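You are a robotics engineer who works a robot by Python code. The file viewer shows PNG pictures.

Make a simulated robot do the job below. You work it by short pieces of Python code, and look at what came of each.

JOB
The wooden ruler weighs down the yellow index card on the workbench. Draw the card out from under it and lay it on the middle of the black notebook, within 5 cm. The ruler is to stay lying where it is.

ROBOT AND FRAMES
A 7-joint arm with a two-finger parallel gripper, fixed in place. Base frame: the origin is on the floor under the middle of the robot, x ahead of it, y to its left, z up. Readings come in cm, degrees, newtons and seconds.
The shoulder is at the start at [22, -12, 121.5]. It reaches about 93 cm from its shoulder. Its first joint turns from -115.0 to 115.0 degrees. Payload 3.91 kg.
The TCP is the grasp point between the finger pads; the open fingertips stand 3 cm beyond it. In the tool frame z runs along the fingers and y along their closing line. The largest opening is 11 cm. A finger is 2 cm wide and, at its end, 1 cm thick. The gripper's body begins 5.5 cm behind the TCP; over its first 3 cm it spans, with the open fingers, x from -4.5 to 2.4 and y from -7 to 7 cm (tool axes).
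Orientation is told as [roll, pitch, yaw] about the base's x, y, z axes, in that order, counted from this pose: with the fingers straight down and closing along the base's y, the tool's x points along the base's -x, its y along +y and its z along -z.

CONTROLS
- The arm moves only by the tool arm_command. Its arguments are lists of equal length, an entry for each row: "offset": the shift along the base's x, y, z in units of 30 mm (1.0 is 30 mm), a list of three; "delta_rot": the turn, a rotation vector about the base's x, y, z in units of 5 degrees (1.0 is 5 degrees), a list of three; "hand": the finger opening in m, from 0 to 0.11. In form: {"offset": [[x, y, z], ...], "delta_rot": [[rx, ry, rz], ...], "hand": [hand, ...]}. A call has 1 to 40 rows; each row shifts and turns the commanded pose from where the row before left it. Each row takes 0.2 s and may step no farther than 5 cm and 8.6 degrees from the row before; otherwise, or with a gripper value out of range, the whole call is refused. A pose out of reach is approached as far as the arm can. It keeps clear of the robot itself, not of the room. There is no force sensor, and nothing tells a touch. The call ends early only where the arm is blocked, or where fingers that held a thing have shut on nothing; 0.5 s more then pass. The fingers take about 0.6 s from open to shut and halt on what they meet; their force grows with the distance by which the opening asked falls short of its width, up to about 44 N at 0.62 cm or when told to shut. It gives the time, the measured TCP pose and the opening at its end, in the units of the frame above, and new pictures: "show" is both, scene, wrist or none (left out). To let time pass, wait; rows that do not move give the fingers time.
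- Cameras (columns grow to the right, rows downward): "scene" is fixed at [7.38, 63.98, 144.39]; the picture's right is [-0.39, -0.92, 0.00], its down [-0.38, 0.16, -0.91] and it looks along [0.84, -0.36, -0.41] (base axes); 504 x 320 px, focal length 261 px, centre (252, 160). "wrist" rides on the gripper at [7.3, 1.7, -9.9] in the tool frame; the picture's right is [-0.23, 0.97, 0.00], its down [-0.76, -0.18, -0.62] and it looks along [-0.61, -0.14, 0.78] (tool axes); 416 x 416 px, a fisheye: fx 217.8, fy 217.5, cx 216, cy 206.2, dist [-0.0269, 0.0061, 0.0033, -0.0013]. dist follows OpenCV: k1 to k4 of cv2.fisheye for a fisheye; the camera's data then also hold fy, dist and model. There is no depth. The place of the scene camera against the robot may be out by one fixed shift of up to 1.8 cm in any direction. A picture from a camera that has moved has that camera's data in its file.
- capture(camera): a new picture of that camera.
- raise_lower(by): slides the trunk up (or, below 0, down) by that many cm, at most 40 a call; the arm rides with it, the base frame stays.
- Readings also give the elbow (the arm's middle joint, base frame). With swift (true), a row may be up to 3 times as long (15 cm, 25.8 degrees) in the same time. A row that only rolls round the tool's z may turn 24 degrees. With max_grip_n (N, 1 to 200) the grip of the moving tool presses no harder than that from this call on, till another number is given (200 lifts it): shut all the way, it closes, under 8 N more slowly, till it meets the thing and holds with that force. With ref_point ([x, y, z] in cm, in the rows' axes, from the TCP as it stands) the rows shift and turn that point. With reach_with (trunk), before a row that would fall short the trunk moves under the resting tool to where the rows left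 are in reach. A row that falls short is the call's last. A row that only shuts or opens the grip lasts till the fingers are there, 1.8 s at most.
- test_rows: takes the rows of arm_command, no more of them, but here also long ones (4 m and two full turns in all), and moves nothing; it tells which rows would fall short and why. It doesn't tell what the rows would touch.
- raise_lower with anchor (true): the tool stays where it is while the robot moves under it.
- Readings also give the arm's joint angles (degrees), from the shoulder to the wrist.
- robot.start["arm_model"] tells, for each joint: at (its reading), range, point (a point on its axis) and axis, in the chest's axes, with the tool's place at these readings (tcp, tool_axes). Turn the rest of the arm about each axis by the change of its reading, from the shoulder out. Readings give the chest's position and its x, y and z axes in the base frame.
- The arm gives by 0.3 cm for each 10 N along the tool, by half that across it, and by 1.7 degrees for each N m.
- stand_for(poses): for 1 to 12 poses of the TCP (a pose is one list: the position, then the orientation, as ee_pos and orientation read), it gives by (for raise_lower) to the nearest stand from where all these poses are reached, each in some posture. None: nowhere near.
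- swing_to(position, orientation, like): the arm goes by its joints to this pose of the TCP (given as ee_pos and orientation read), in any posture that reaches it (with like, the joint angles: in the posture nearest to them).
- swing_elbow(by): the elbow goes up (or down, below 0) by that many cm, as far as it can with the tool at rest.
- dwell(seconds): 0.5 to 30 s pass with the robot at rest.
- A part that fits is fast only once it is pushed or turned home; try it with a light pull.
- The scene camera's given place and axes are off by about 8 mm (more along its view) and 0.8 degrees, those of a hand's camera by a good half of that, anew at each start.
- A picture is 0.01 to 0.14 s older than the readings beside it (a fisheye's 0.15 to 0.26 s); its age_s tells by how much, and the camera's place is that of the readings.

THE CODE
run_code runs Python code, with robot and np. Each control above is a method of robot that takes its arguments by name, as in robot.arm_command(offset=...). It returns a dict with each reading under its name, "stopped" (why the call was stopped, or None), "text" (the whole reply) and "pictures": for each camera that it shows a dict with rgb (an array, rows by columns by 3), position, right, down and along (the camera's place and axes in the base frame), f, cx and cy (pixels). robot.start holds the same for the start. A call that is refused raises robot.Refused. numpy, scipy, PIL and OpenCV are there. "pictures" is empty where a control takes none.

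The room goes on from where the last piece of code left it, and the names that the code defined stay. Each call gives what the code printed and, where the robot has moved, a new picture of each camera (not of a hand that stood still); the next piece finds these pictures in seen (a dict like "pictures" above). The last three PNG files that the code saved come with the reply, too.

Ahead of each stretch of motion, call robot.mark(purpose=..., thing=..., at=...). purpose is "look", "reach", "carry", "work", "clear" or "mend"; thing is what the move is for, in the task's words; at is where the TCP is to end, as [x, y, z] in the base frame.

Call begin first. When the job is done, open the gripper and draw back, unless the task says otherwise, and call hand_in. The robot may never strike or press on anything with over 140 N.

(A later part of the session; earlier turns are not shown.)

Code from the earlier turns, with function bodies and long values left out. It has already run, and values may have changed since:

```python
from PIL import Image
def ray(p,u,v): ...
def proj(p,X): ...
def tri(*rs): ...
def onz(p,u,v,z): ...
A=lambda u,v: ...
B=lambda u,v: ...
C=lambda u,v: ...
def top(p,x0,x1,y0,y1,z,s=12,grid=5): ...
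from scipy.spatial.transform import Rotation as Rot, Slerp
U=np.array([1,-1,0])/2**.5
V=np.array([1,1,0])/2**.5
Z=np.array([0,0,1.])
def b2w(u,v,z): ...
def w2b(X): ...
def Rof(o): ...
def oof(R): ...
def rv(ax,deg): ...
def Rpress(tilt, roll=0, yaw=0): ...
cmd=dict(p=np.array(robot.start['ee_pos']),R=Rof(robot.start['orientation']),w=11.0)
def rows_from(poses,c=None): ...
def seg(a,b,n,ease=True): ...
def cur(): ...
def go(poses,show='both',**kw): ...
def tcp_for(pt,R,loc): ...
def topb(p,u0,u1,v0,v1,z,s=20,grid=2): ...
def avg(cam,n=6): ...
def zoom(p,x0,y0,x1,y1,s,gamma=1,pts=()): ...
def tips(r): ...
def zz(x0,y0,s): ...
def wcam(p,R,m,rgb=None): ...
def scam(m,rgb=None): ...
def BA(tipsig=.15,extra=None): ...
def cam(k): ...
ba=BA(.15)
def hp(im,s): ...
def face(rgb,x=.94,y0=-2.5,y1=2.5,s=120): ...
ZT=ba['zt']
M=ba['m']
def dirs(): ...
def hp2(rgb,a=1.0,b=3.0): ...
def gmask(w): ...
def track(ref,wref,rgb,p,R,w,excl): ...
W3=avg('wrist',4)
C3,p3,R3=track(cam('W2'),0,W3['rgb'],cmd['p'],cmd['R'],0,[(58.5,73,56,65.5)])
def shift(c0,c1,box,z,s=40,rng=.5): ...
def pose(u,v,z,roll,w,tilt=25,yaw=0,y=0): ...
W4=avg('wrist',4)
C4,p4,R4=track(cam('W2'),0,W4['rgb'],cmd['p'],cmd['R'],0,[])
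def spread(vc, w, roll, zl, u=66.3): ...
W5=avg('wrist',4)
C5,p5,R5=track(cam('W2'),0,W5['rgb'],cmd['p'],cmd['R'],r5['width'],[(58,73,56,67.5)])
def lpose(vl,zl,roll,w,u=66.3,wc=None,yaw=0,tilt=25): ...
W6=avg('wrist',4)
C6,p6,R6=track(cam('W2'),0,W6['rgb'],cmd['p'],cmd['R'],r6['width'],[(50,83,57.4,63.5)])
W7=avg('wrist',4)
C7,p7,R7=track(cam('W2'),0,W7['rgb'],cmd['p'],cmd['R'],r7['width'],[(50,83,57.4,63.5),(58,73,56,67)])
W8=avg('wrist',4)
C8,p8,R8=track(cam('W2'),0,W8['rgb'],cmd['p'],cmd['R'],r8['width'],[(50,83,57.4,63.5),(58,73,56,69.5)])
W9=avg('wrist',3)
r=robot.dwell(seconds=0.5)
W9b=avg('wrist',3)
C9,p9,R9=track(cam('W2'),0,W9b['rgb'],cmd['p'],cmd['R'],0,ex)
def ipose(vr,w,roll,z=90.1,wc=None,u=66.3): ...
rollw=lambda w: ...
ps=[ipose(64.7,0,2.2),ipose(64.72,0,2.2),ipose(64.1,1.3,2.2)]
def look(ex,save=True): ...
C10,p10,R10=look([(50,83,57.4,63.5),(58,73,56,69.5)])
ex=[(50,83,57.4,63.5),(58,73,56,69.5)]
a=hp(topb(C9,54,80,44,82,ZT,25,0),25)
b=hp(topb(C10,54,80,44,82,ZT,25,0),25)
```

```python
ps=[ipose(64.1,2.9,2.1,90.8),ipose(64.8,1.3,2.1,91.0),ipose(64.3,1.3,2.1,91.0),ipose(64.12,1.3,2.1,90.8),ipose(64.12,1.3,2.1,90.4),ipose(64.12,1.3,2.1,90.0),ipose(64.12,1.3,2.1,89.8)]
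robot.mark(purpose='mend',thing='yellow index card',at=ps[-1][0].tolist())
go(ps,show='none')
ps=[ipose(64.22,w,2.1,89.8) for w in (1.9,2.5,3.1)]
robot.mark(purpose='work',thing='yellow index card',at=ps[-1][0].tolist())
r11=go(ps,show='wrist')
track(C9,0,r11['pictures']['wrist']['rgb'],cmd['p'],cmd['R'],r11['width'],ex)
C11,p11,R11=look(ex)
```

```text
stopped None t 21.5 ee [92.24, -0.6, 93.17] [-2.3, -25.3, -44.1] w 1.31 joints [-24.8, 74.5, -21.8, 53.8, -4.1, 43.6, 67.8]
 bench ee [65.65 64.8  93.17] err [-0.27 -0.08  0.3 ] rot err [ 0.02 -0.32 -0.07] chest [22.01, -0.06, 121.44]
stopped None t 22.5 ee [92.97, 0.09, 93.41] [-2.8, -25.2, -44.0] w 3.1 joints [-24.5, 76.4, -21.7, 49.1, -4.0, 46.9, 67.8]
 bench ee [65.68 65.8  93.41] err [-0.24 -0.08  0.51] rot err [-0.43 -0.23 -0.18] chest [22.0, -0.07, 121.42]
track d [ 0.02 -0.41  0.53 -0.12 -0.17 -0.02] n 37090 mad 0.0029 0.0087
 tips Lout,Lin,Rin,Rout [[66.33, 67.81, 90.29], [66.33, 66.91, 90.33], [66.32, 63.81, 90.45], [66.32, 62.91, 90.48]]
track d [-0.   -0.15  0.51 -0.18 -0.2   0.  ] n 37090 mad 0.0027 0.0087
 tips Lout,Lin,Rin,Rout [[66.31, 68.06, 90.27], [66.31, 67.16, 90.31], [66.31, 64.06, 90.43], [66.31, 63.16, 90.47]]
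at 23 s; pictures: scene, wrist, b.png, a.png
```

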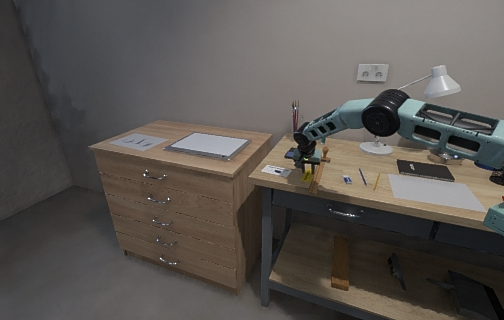

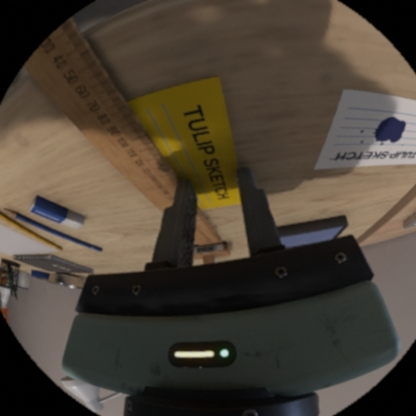

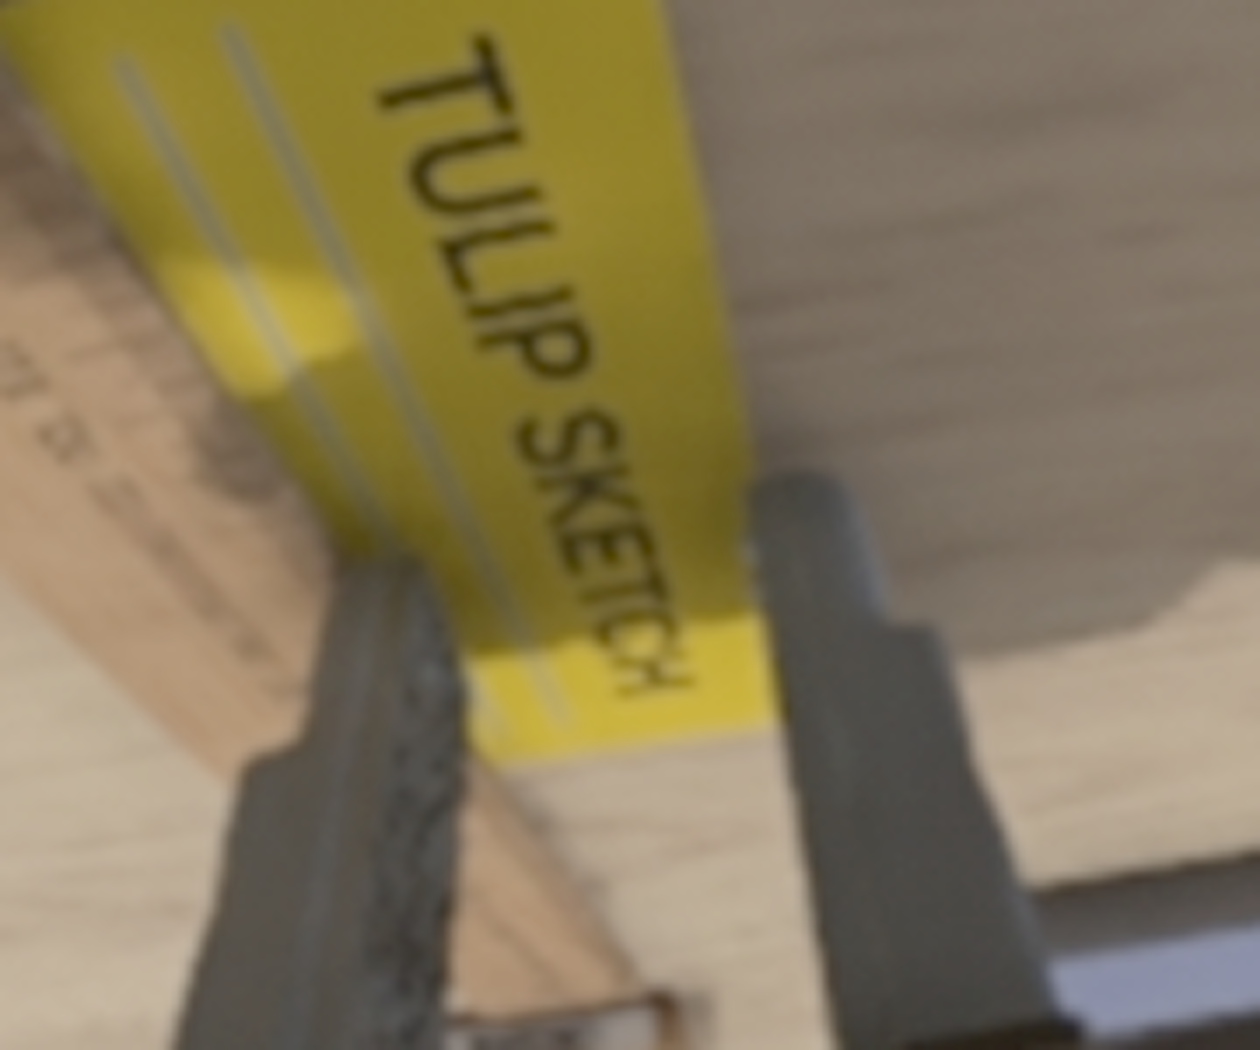

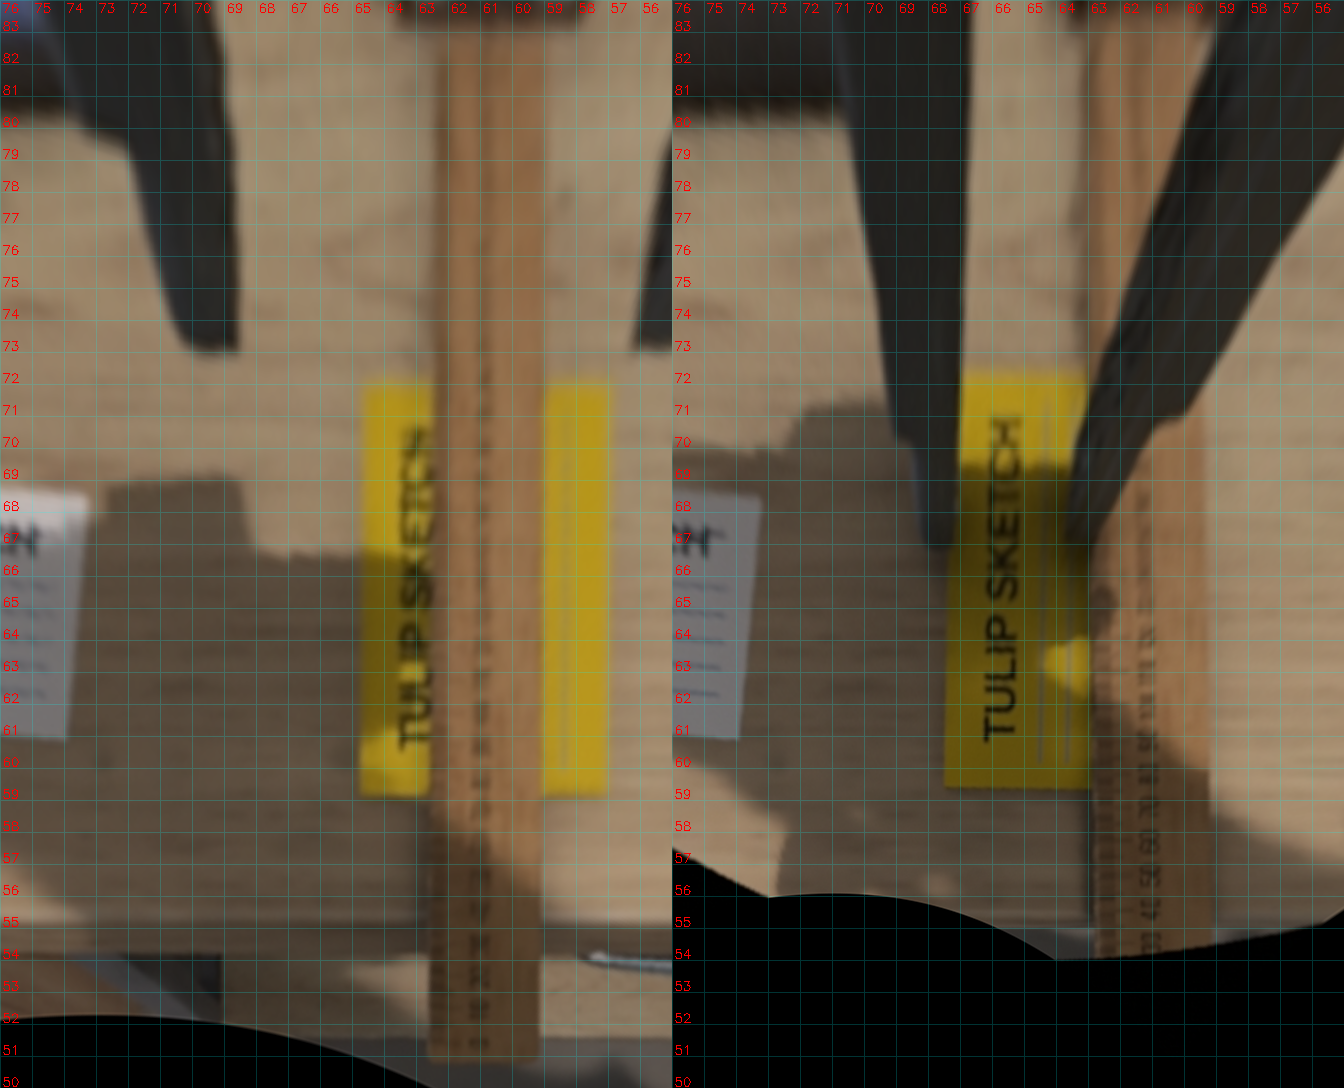

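```python
ps=[ipose(64.22,3.1,2.1,90.4),ipose(64.22,3.1,1.8,90.9),ipose(64.8,1.3,1.0,91.0),ipose(64.5,1.3,.8,90.85),ipose(64.5,1.3,.8,90.5),ipose(64.5,1.3,.8,90.1),ipose(64.5,1.3,.8,89.8)]
robot.mark(purpose='mend',thing='yellow index card',at=ps[-1][0].tolist())
go(ps,show='none')
C12,p12,R12=look(ex,False)
Image.fromarray(np.hstack([topb(C11,50,84,55,76,ZT+.03,32,1),topb(C12,50,84,55,76,ZT+.03,32,1)])).save('c.png')
ps=[ipose(vr,w,.8,89.8) for vr,w in ((64.15,1.7),(63.9,2.1),(63.85,2.5),(63.85,2.9),(63.85,3.3))]
robot.mark(purpose='work',thing='yellow index card',at=ps[-1][0].tolist())
r13=go(ps,show='wrist')
track(C9,0,r13['pictures']['wrist']['rgb'],cmd['p'],cmd['R'],r13['width'],ex)
C13,p13,R13=look(ex)
```

```text
stopped None t 24.5 ee [92.54, -0.4, 93.34] [-0.8, -25.0, -44.7] w 1.28 joints [-24.6, 74.3, -21.3, 54.1, -3.6, 42.5, 67.7]
 bench ee [65.72 65.15 93.34] err [-0.2  -0.04  0.49] rot err [ 0.07 -0.   -0.04] chest [22.01, -0.06, 121.44]
track d [-0.04 -0.14  0.48  0.3   0.06  0.08] n 38160 mad 0.0019 0.0087
 tips Lout,Lin,Rin,Rout [[66.25, 66.57, 90.28], [66.26, 65.67, 90.29], [66.26, 64.39, 90.3], [66.26, 63.49, 90.31]]
stopped None t 26.5 ee [92.71, -0.45, 93.3] [-0.7, -25.3, -44.8] w 3.29 joints [-24.7, 74.7, -21.5, 53.4, -3.7, 42.7, 68.0]
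 bench ee [65.87 65.24 93.3 ] err [-0.04 -0.3   0.43] rot err [ 0.17 -0.3  -0.1 ] chest [22.01, -0.08, 121.42]
track d [ 0.08 -0.44  0.48  0.44 -0.13  0.05] n 37052 mad 0.0022 0.0087
 tips Lout,Lin,Rin,Rout [[66.38, 67.63, 90.29], [66.38, 66.73, 90.3], [66.38, 63.44, 90.32], [66.39, 62.54, 90.32]]
track d [ 0.06 -0.3   0.47  0.42 -0.28  0.03] n 37052 mad 0.002 0.0087
 tips Lout,Lin,Rin,Rout [[66.38, 67.77, 90.28], [66.38, 66.87, 90.28], [66.38, 63.58, 90.31], [66.38, 62.68, 90.31]]
at 27 s; pictures: scene, wrist, c.png, b.png, a.png
```

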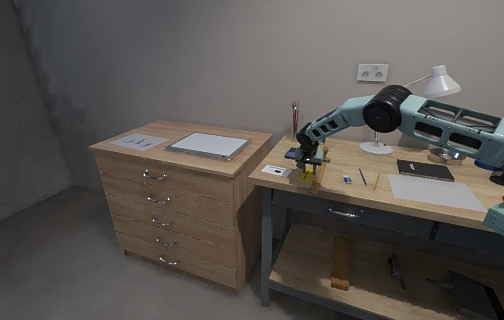

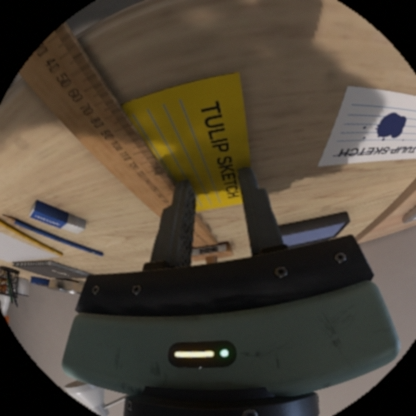

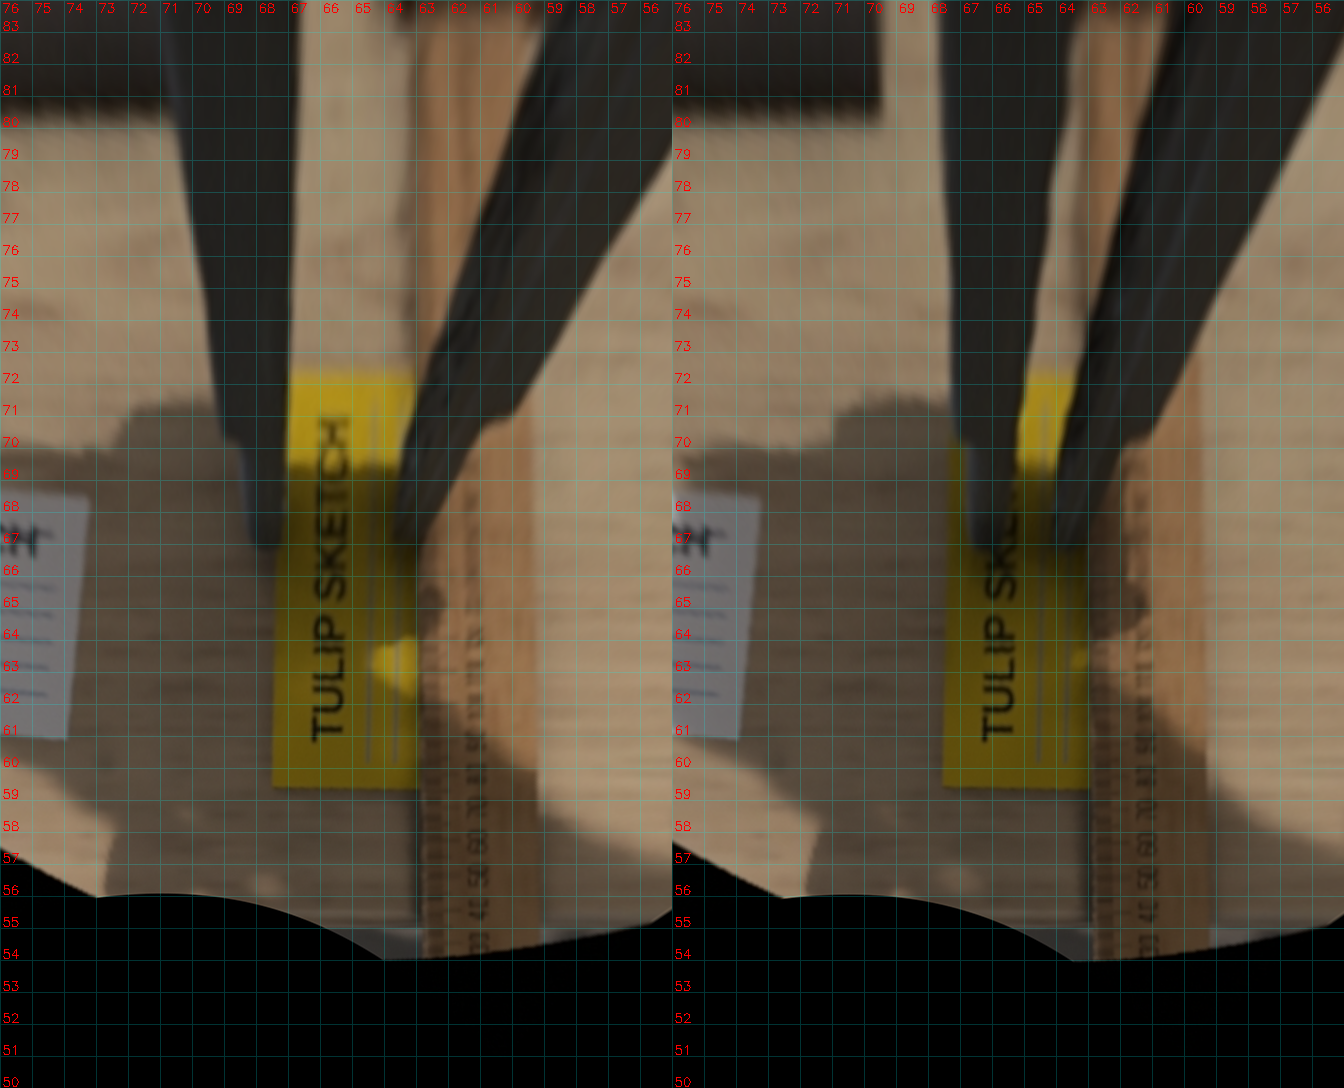

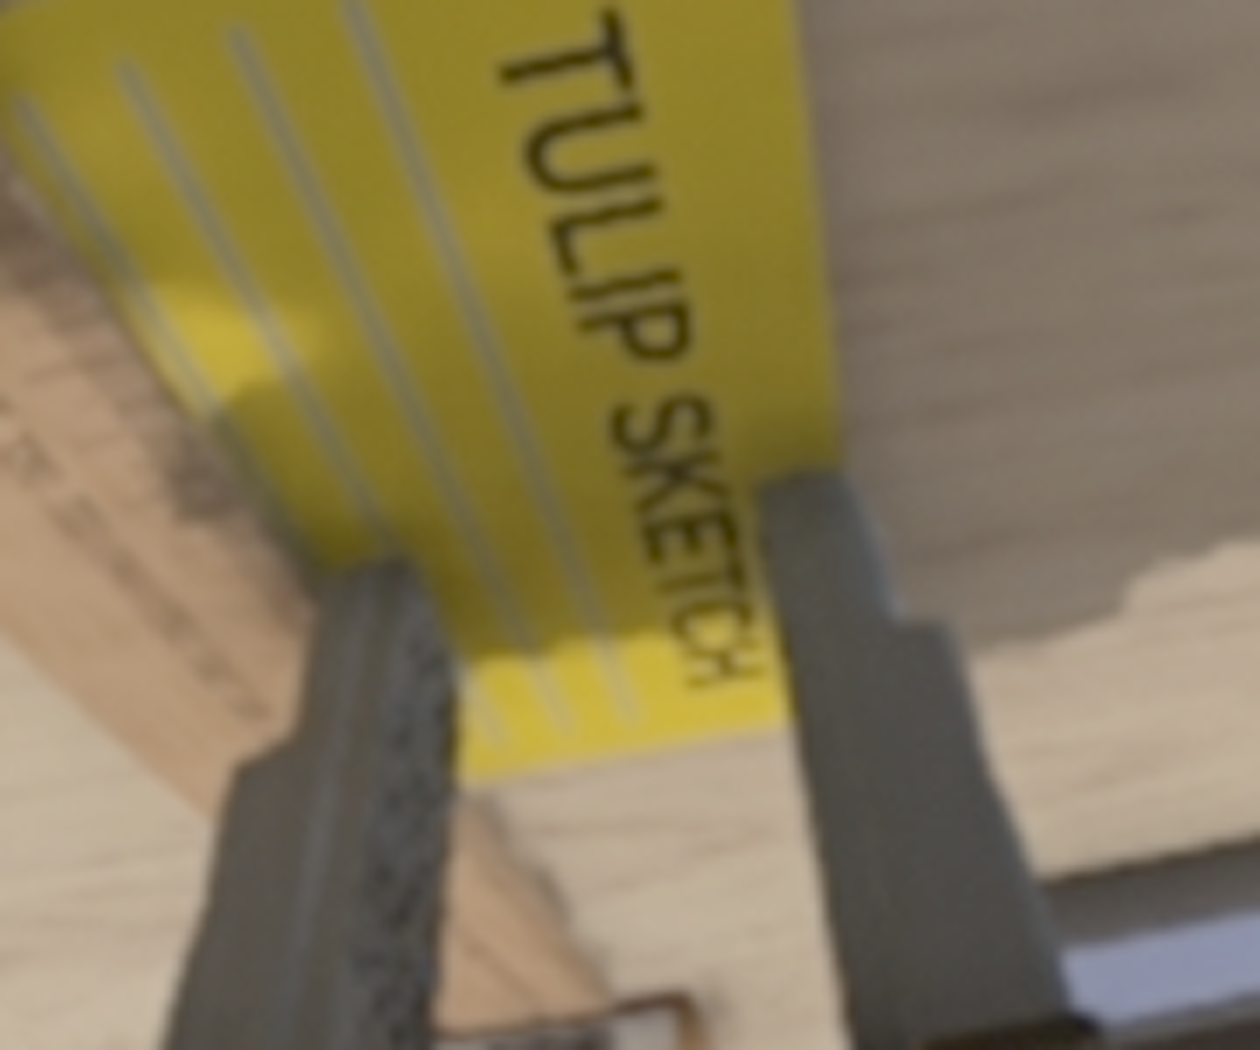

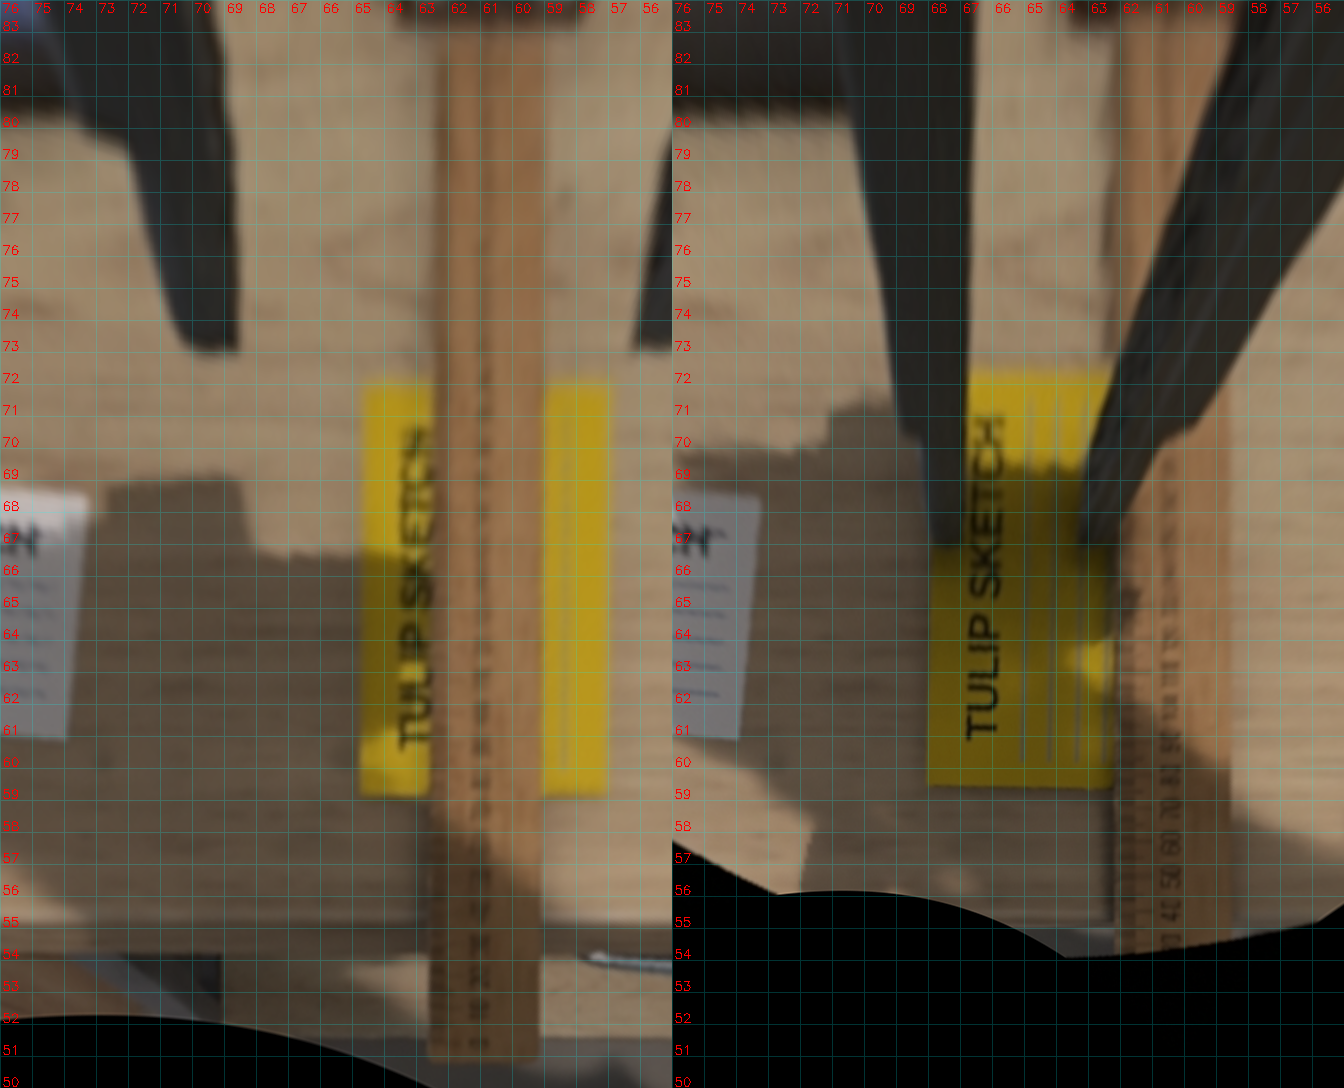

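```python
ps=[ipose(vr,w,ro,89.8) for vr,w,ro in ((64.2,3.3,.95),(64.65,3.3,1.1),(65.05,3.3,1.1),(65.0,3.7,1.1),(64.8,4.1,1.1),(64.6,4.5,1.1),(64.4,4.9,1.1),(64.2,5.3,1.1),(64.0,5.7,1.1))]
robot.mark(purpose='work',thing='yellow index card',at=ps[-1][0].tolist())
r14=go(ps,show='none')
ex=[(50,83,57.4,63.5),(58,73,56,72)]
C14,p14,R14=look(ex)
```

```text
stopped None t 28.9 ee [93.78, 0.63, 93.34] [-0.9, -25.4, -44.9] w 5.6 joints [-24.2, 77.5, -21.4, 46.5, -3.5, 47.0, 68.4]
 bench ee [65.87 66.76 93.34] err [-0.05 -0.15  0.44] rot err [ 0.29 -0.4  -0.28] chest [22.01, -0.07, 121.42]
track d [ 0.06 -0.13  0.45  0.58 -0.21 -0.19] n 29826 mad 0.0032 0.0091
 tips Lout,Lin,Rin,Rout [[66.39, 70.45, 90.28], [66.38, 69.55, 90.28], [66.36, 63.95, 90.33], [66.36, 63.05, 90.34]]
at 30 s; pictures: scene, wrist, b.png, a.png
```

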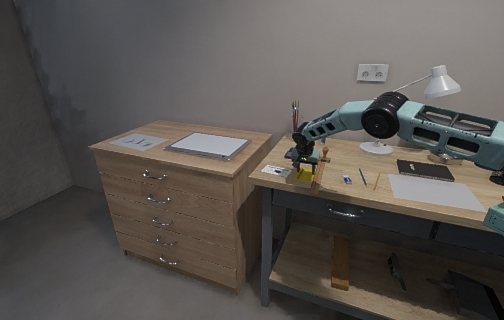

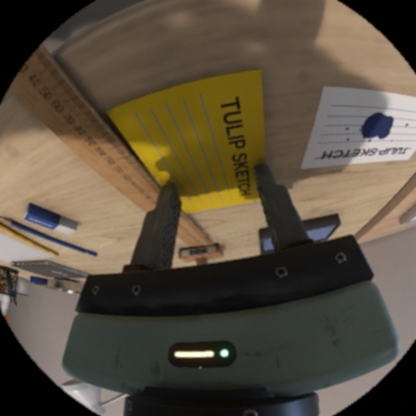

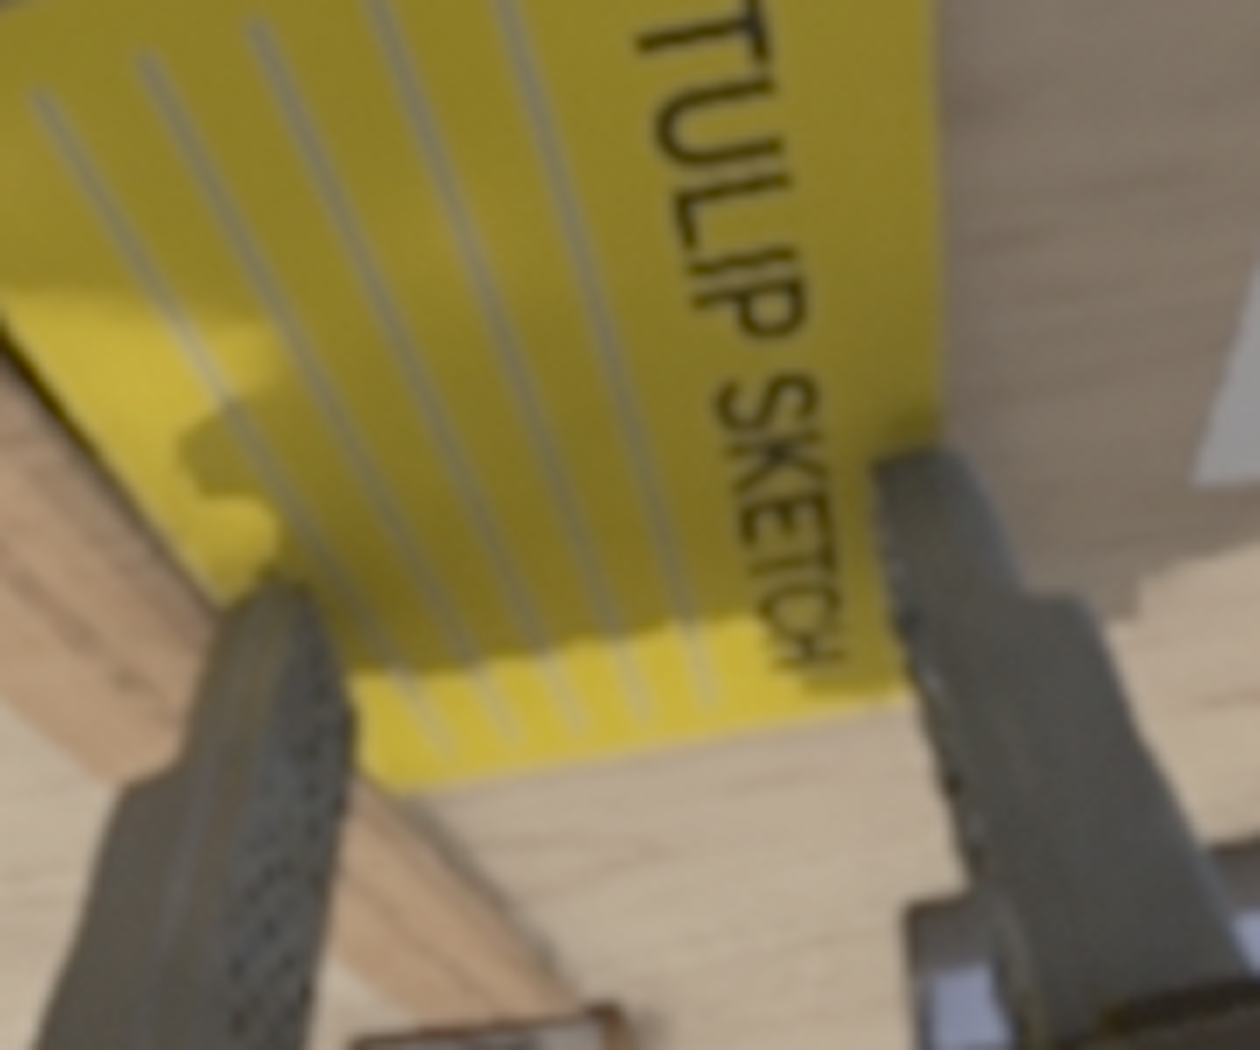

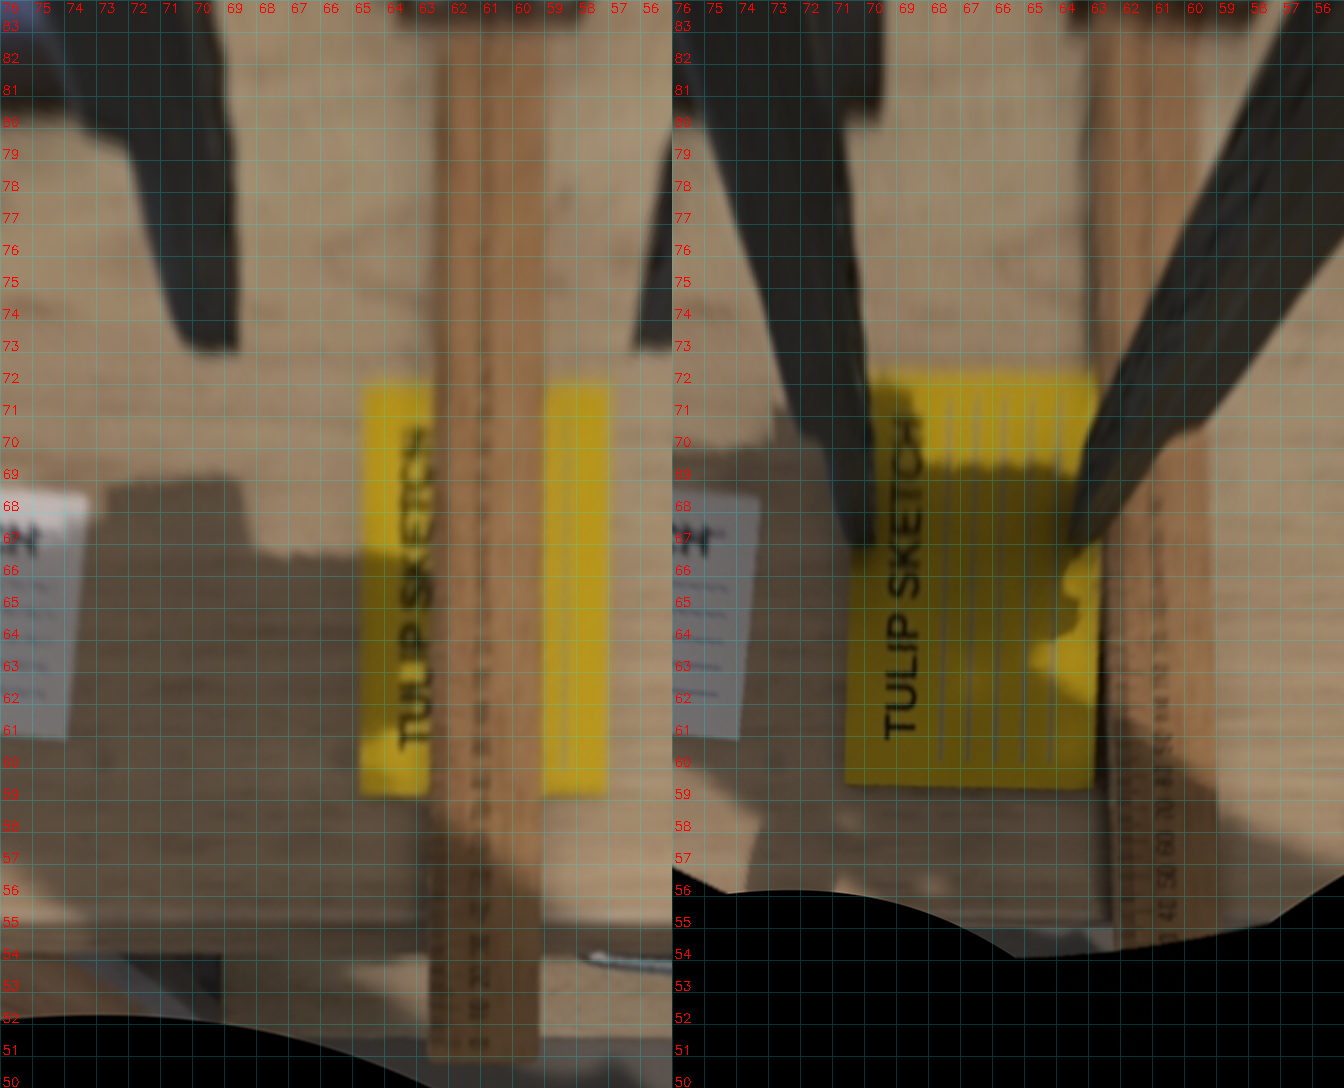

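```python
ps=[]
for u,v,ro,z in [(66.3,67.15,.6,89.87),(66.3,67.6,.2,89.88),(66.0,68.0,.1,89.9),(65.3,68.2,.1,89.9),(64.2,68.25,.1,89.9),(62.9,68.25,.1,89.9),(61.6,68.25,.1,89.9),(60.3,68.25,.1,89.9),(59.1,68.25,.1,89.9),(58.2,68.25,.1,89.9),(57.8,68.25,.1,89.9)]:
    ps.append(pose(u,v,z,ro,5.7))
robot.mark(purpose='work',thing='yellow index card',at=ps[-1][0].tolist())
r15=go(ps,show='none')
robot.dwell(seconds=.5)
W15=avg('wrist',3); S15=avg('scene',3)
C15=wcam(cmd['p']+b2w(0,-.12,.4),cmd['R'],M,W15['rgb'])
Image.fromarray(np.hstack([topb(cam('W1'),48,84,55,76,ZT+.03,28,1),topb(C15,48,84,55,76,ZT+.03,28,1)])).save('a.png')
Image.fromarray(zoom(S15,250,135,370,215,9,.8)).save('b.png')
```

```text
stopped None t 32.1 ee [88.94, 7.63, 93.25] [0.0, -25.6, -44.9] w 5.67 joints [-33.7, 72.8, -23.2, 58.6, -3.5, 42.1, 75.4]
 bench ee [57.49 68.29 93.25] err [0.08 0.03 0.31] rot err [ 0.1 -0.6  0.1] chest [22.03, -0.05, 121.41]
at 33 s; pictures: scene, wrist, a.png, b.png
```

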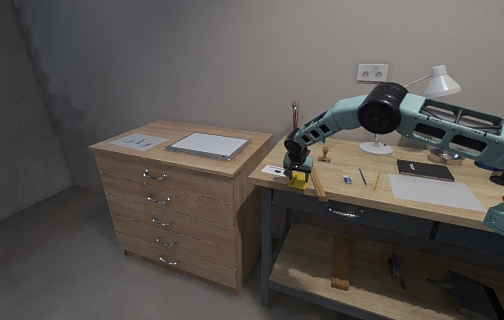

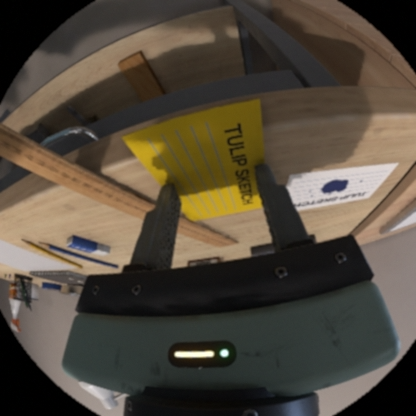

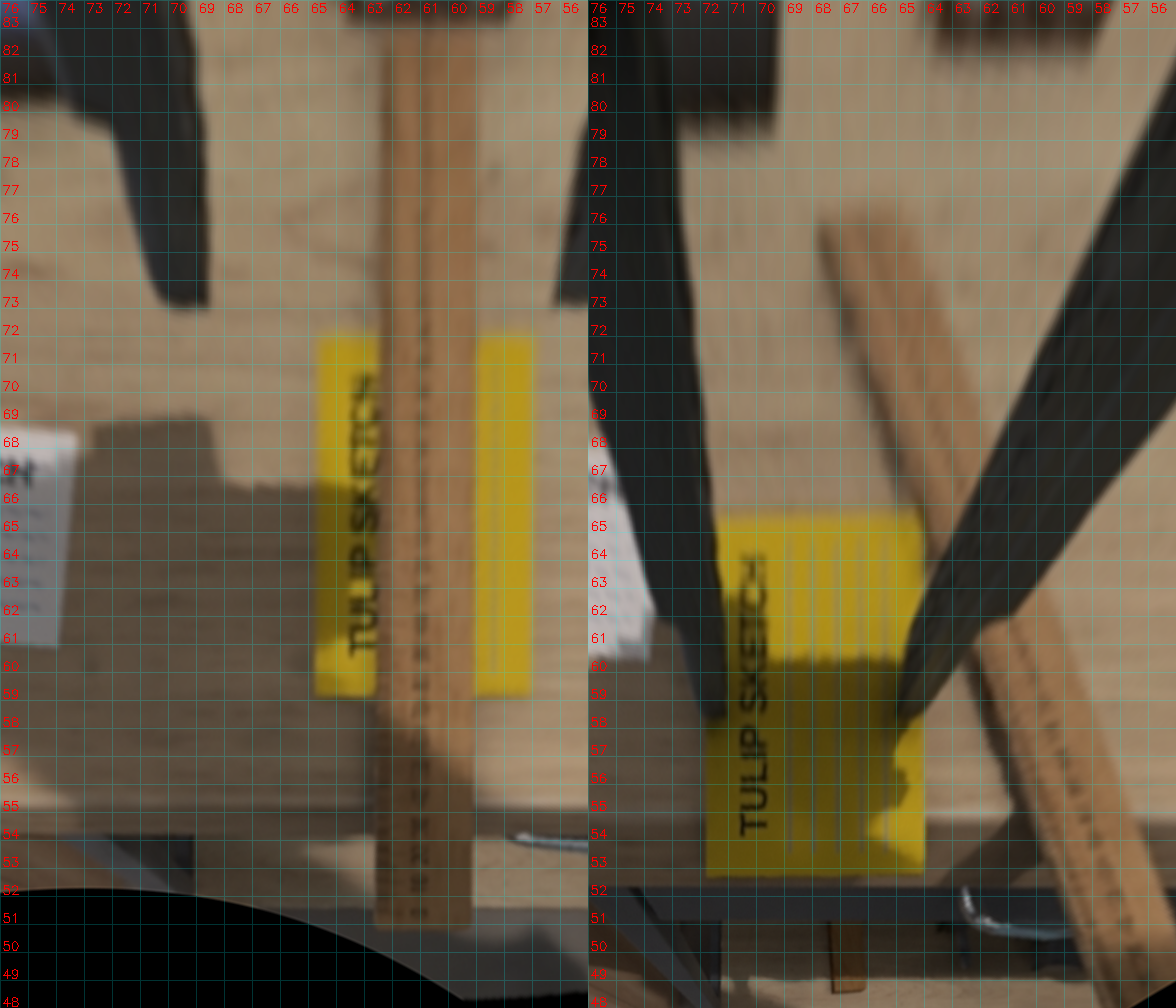

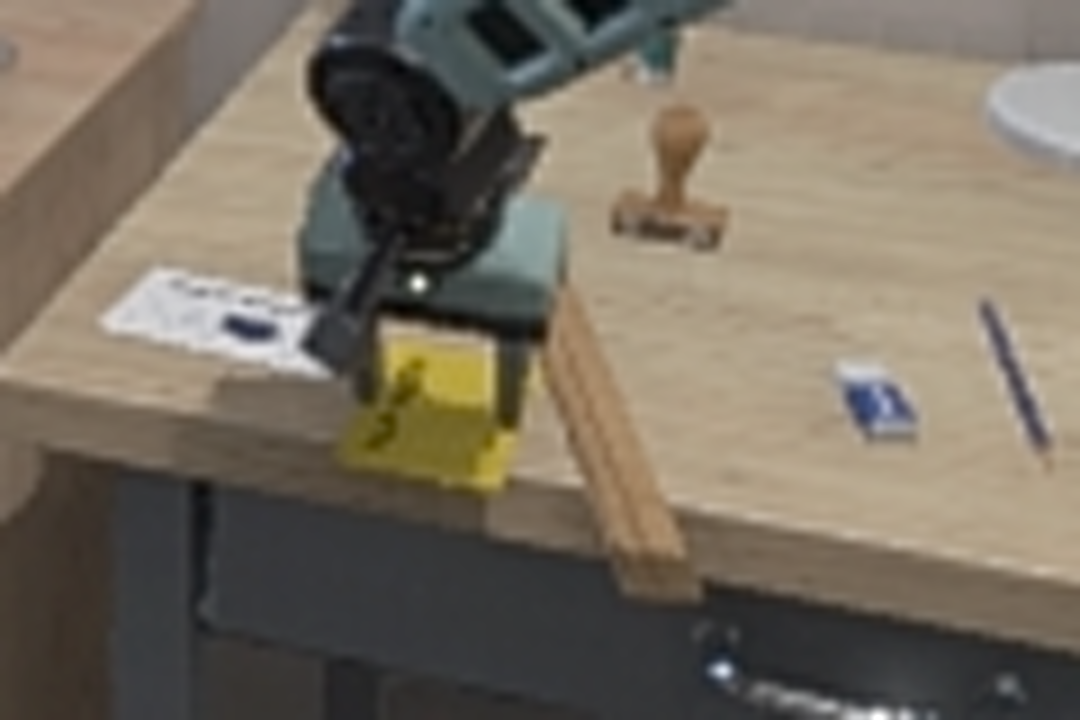

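```python
C15,p15,R15=track(C14,5.6,W15['rgb'],cmd['p']+b2w(.2,-.12,.4),rv(V,-.5)@cmd['R'],5.67,[(50,83,55,69),(50,73,56,72.5)])
Sc=scam(ba['s'],S15['rgb'])
Image.fromarray(np.hstack([topb(cam('W1'),44,86,52,76,90.2,22,2),topb(C15,44,86,52,76,90.2,22,2),topb(Sc,44,86,52,76,90.2,22,2)])).save('a.png')
def Rpinch(yaw=0,pitch=0,side=1): # side=1: tool y up
    z=U; y=side*Z; x=np.cross(y,z)
    return rv(Z,yaw)@rv(V,pitch)@np.stack([x,y,z],1)
for side in (1,-1):
    ps=[pose(52,66,97,0,5),(b2w(42,54.5,90.4),Rpinch(20,0,side),3),(b2w(47.5,56,90.4),Rpinch(20,0,side),3),(b2w(51,61,90.4),Rpinch(0,0,side),3),(b2w(46,68,90.2),Rpinch(0,0,side),3),(b2w(51.6,68,90.2),Rpinch(0,0,side),3),(b2w(50,66,103),Rpinch(0,10,side),3),(b2w(84,17,100),Rpinch(0,40,side),3),(b2w(82,17,95),Rpinch(0,60,side),3)]
    print(side,oof(Rpinch(0,0,side)),w2b(Rpinch(0,0,side)[:,0]),robot.test_rows(**rows_from(ps)))
```

```text
track d [ 0.15 -0.04  0.04  0.49  0.48  0.5 ] n 15285 mad 0.0126 0.0122
 tips Lout,Lin,Rin,Rout [[58.11, 71.86, 90.36], [58.12, 70.96, 90.36], [58.17, 65.29, 90.32], [58.18, 64.39, 90.31]]
1 [  90.    0. -135.] [-0.  1.  0.] {'stopped': None, 'text': 'every row is in reach', 'every row is in reach': '', 'pictures': {}}
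-1 [-90.   0.  45.] [ 0. -1.  0.] {'stopped': None, 'text': 'every row is in reach', 'every row is in reach': '', 'pictures': {}}
at 33 s; pictures: scene, wrist, a.png
```

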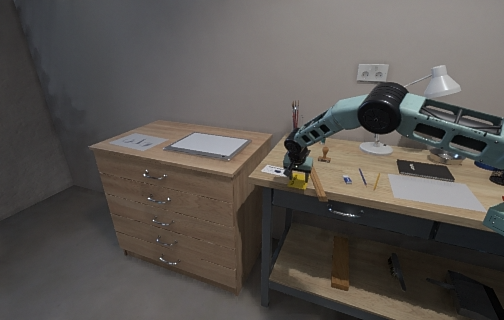

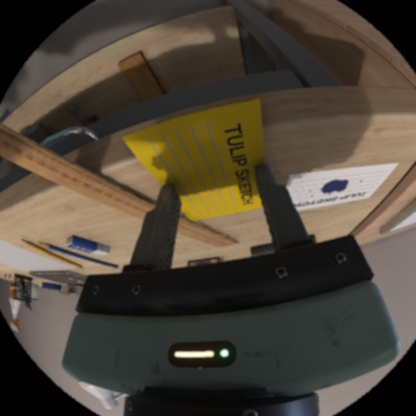

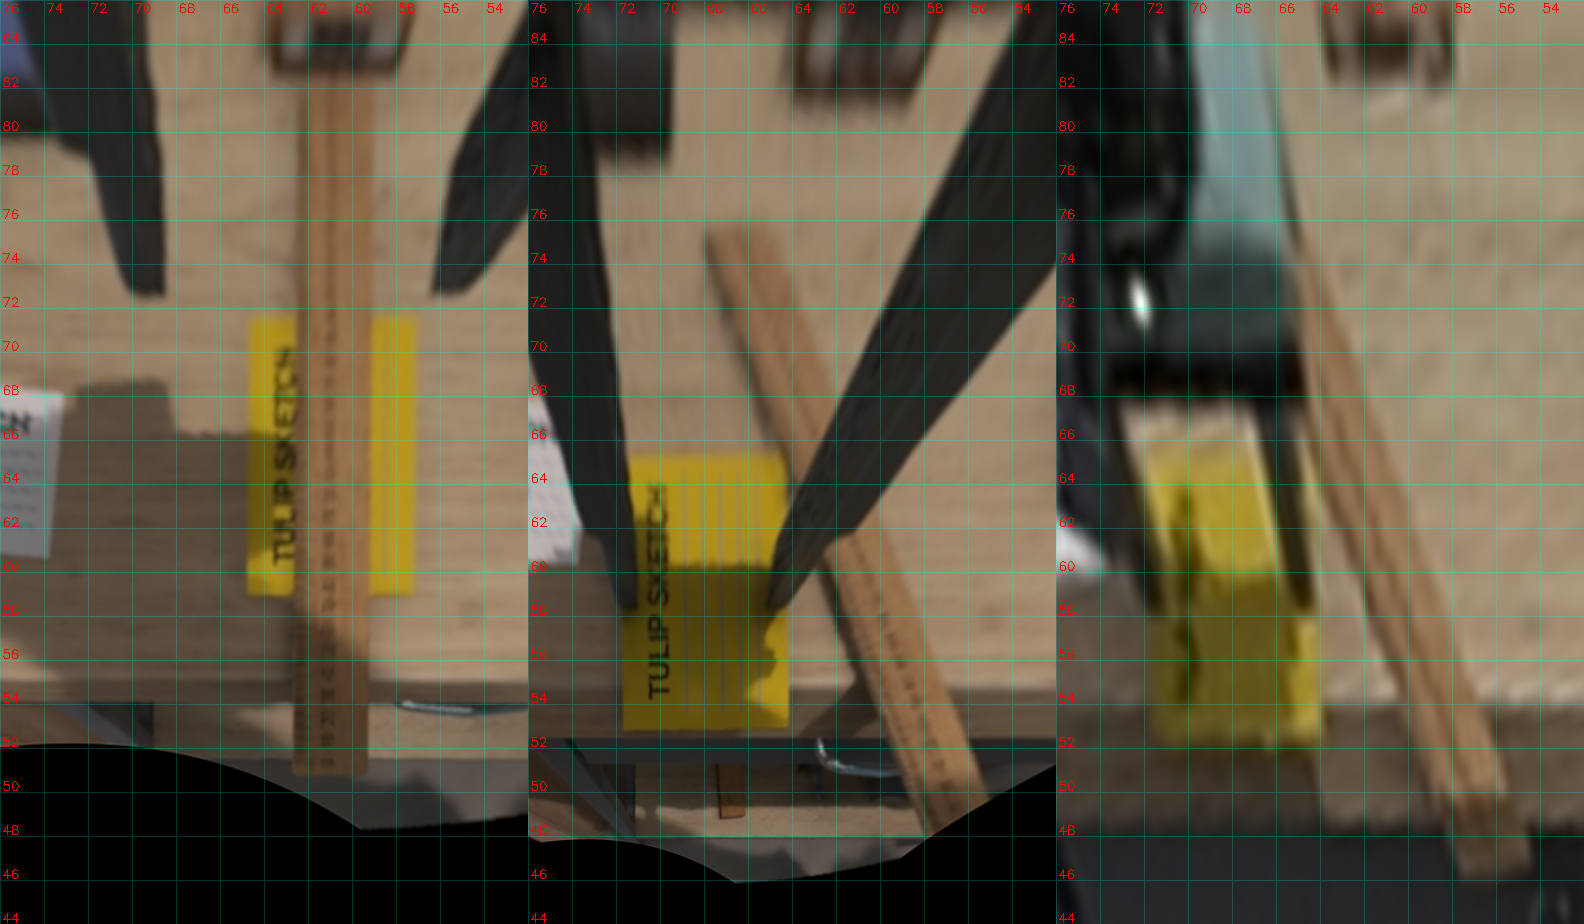

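```python
from scipy.interpolate import CubicSpline, PchipInterpolator
def tipose(u,v,z,R,w): return (b2w(u,v,z)-3*R[:,2],R,w)
def grip_pts(w):
    P=[]
    def box(xs,ys,zs):
        for x in np.linspace(*xs,4):
            for y in np.linspace(*ys,4):
                for z in np.linspace(*zs,4): P.append([x,y,z])
    box((-1,1),(w/2,w/2+1.2),(-5.5,3)); box((-1,1),(-w/2-1.2,-w/2),(-5.5,3)); nf=len(P)
    box((-4.5,2.4),(-7,7),(-8.5,-5.5)); box((-5,3.5),(-7.5,7.5),(-13,-8.5)); box((5.5,11.5),(-1,5),(-14,-8)); box((-5,5),(-5,5),(-26,-13))
    return np.array(P),nf
def clear(ps,obs):
    out=[]
    for p,R,w in ps:
        G,nf=grip_pts(w); Q=w2b(p+G@R.T)
        db=np.linalg.norm(np.stack([np.maximum(55-Q[:,0],0),np.maximum(Q[:,2]-90.1,0)],1),axis=1)
        do=np.linalg.norm(Q[:,None]-obs[None],axis=2).min(1)
        d=np.minimum(db,do); out.append((round(float(d[:nf].min()),1),round(float(d[nf:].min()),1)))
    return out
dr=np.array([np.cos(np.radians(19.5)),np.sin(np.radians(19.5)),0]); nr=np.array([-dr[1],dr[0],0])
obs=np.array([np.array([46.4,56,90.3])+a*dr+b*nr for a in np.arange(0,12,.5) for b in(-1.7,-.8,0,.8,1.7)]+[[52.8,v,90.1] for v in np.arange(64,72,.5)])
Ra=cmd['R'].copy(); Rb=Rpinch(19.5); sl=Slerp([0,1],Rot.from_matrix([Ra,Rb]))
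print('turn',np.degrees(Rot.from_matrix(Rb@Ra.T).magnitude()))
t0=w2b(cmd['p']+3*Ra[:,2]); e=np.array([46.4,56,90.4])-3*dr-.35*nr
kt=[0,1,2,4,7,11,15,18,20]
kp=np.array([t0,t0+[0,0,.6],t0+[-.1,0,1.9],[56,67,96],[50.5,62.5,99.5],[45,57.5,98],[43,55,93.8],[43.2,54.7,91.1],e])
ks=[0,0,.003,.06,.24,.53,.81,.96,1]
fp=PchipInterpolator(kt,kp); fs=PchipInterpolator(kt,ks)
path=[tipose(*fp(t),sl(float(np.clip(fs(t),0,1))).as_matrix(),5.7 if t<9 else 4.0) for t in range(1,21)]
rw=rows_from(path); print(np.linalg.norm(rw['delta_rot'],axis=1)*5,np.linalg.norm(rw['offset'],axis=1)*3)
print(clear(path,obs)); print(robot.test_rows(**rw)['text'])
```

```text
turn 98.68660333091557
[0.   0.3  2.   3.62 4.83 6.29 6.64 6.78 7.24 7.38 7.22 7.2  7.27 6.94
 6.21 5.77 5.25 3.79 2.46 1.49] [0.6  1.3  2.22 2.71 2.75 3.06 2.64 2.35 2.34 2.13 1.73 1.6  1.74 1.66
 1.37 1.23 1.16 0.83 0.55 0.42]
[(0.3, 7.3), (1.6, 8.6), (3.4, 10.2), (5.1, 11.6), (6.4, 12.4), (7.2, 12.8), (7.3, 12.8), (6.7, 12.6), (6.5, 12.6), (5.9, 12.8), (5.5, 12.8), (5.1, 12.8), (4.7, 12.9), (4.3, 12.8), (4.1, 12.6), (3.8, 12.3), (3.7, 12.1), (3.7, 12.1), (3.7, 12.0), (3.6, 11.7)]
every row is in reach
at 33 s; pictures: scene, wrist
```

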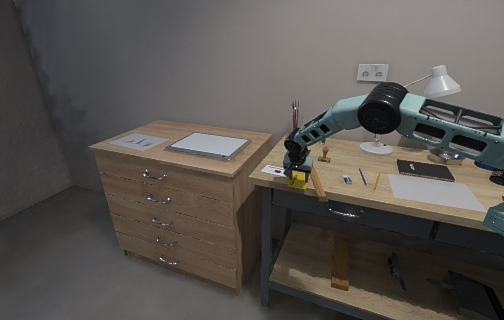

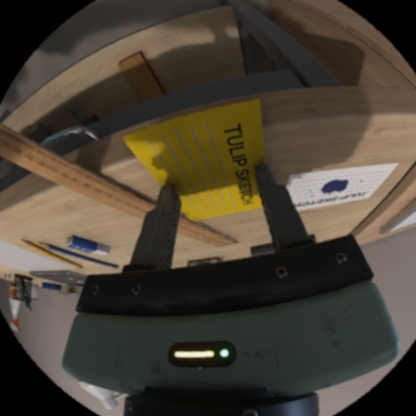

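```python
robot.mark(purpose='mend',thing='wooden ruler',at=path[-1][0].tolist())
r16=go(path[:8],show='none'); r16=robot.dwell(seconds=.5)
W16=avg('wrist',4); S16=avg('scene',4)
C16=wcam((cmd['p']+r16['ee_pos'])/2,Rof(r16['orientation']),M,W16['rgb']); Sc=scam(ba['s'],S16['rgb'])
print(w2b(np.array(r16['ee_pos'])-cmd['p']))
Image.fromarray(np.hstack([topb(cam('W1'),44,86,52,76,90.2,22,2),topb(C16,44,86,52,76,90.2,22,2),topb(Sc,44,86,52,76,90.2,22,2)])).save('a.png')
Image.fromarray(zoom(W16,0,0,416,280,3.5,.8)).save('b.png')
```

```text
stopped None t 34.8 ee [75.66, 9.39, 101.61] [31.4, -30.0, -71.1] w 5.67 joints [-66.9, 57.5, -46.7, 108.0, 3.2, 3.7, 103.8]
 bench ee [ 46.86  60.14 101.61] err [-0.19 -0.12  0.02] rot err [-0.09 -0.01 -0.1 ] chest [22.03, -0.03, 121.41]
[-0.26 -0.12 -0.03]
at 35 s; pictures: scene, wrist, a.png, b.png
```

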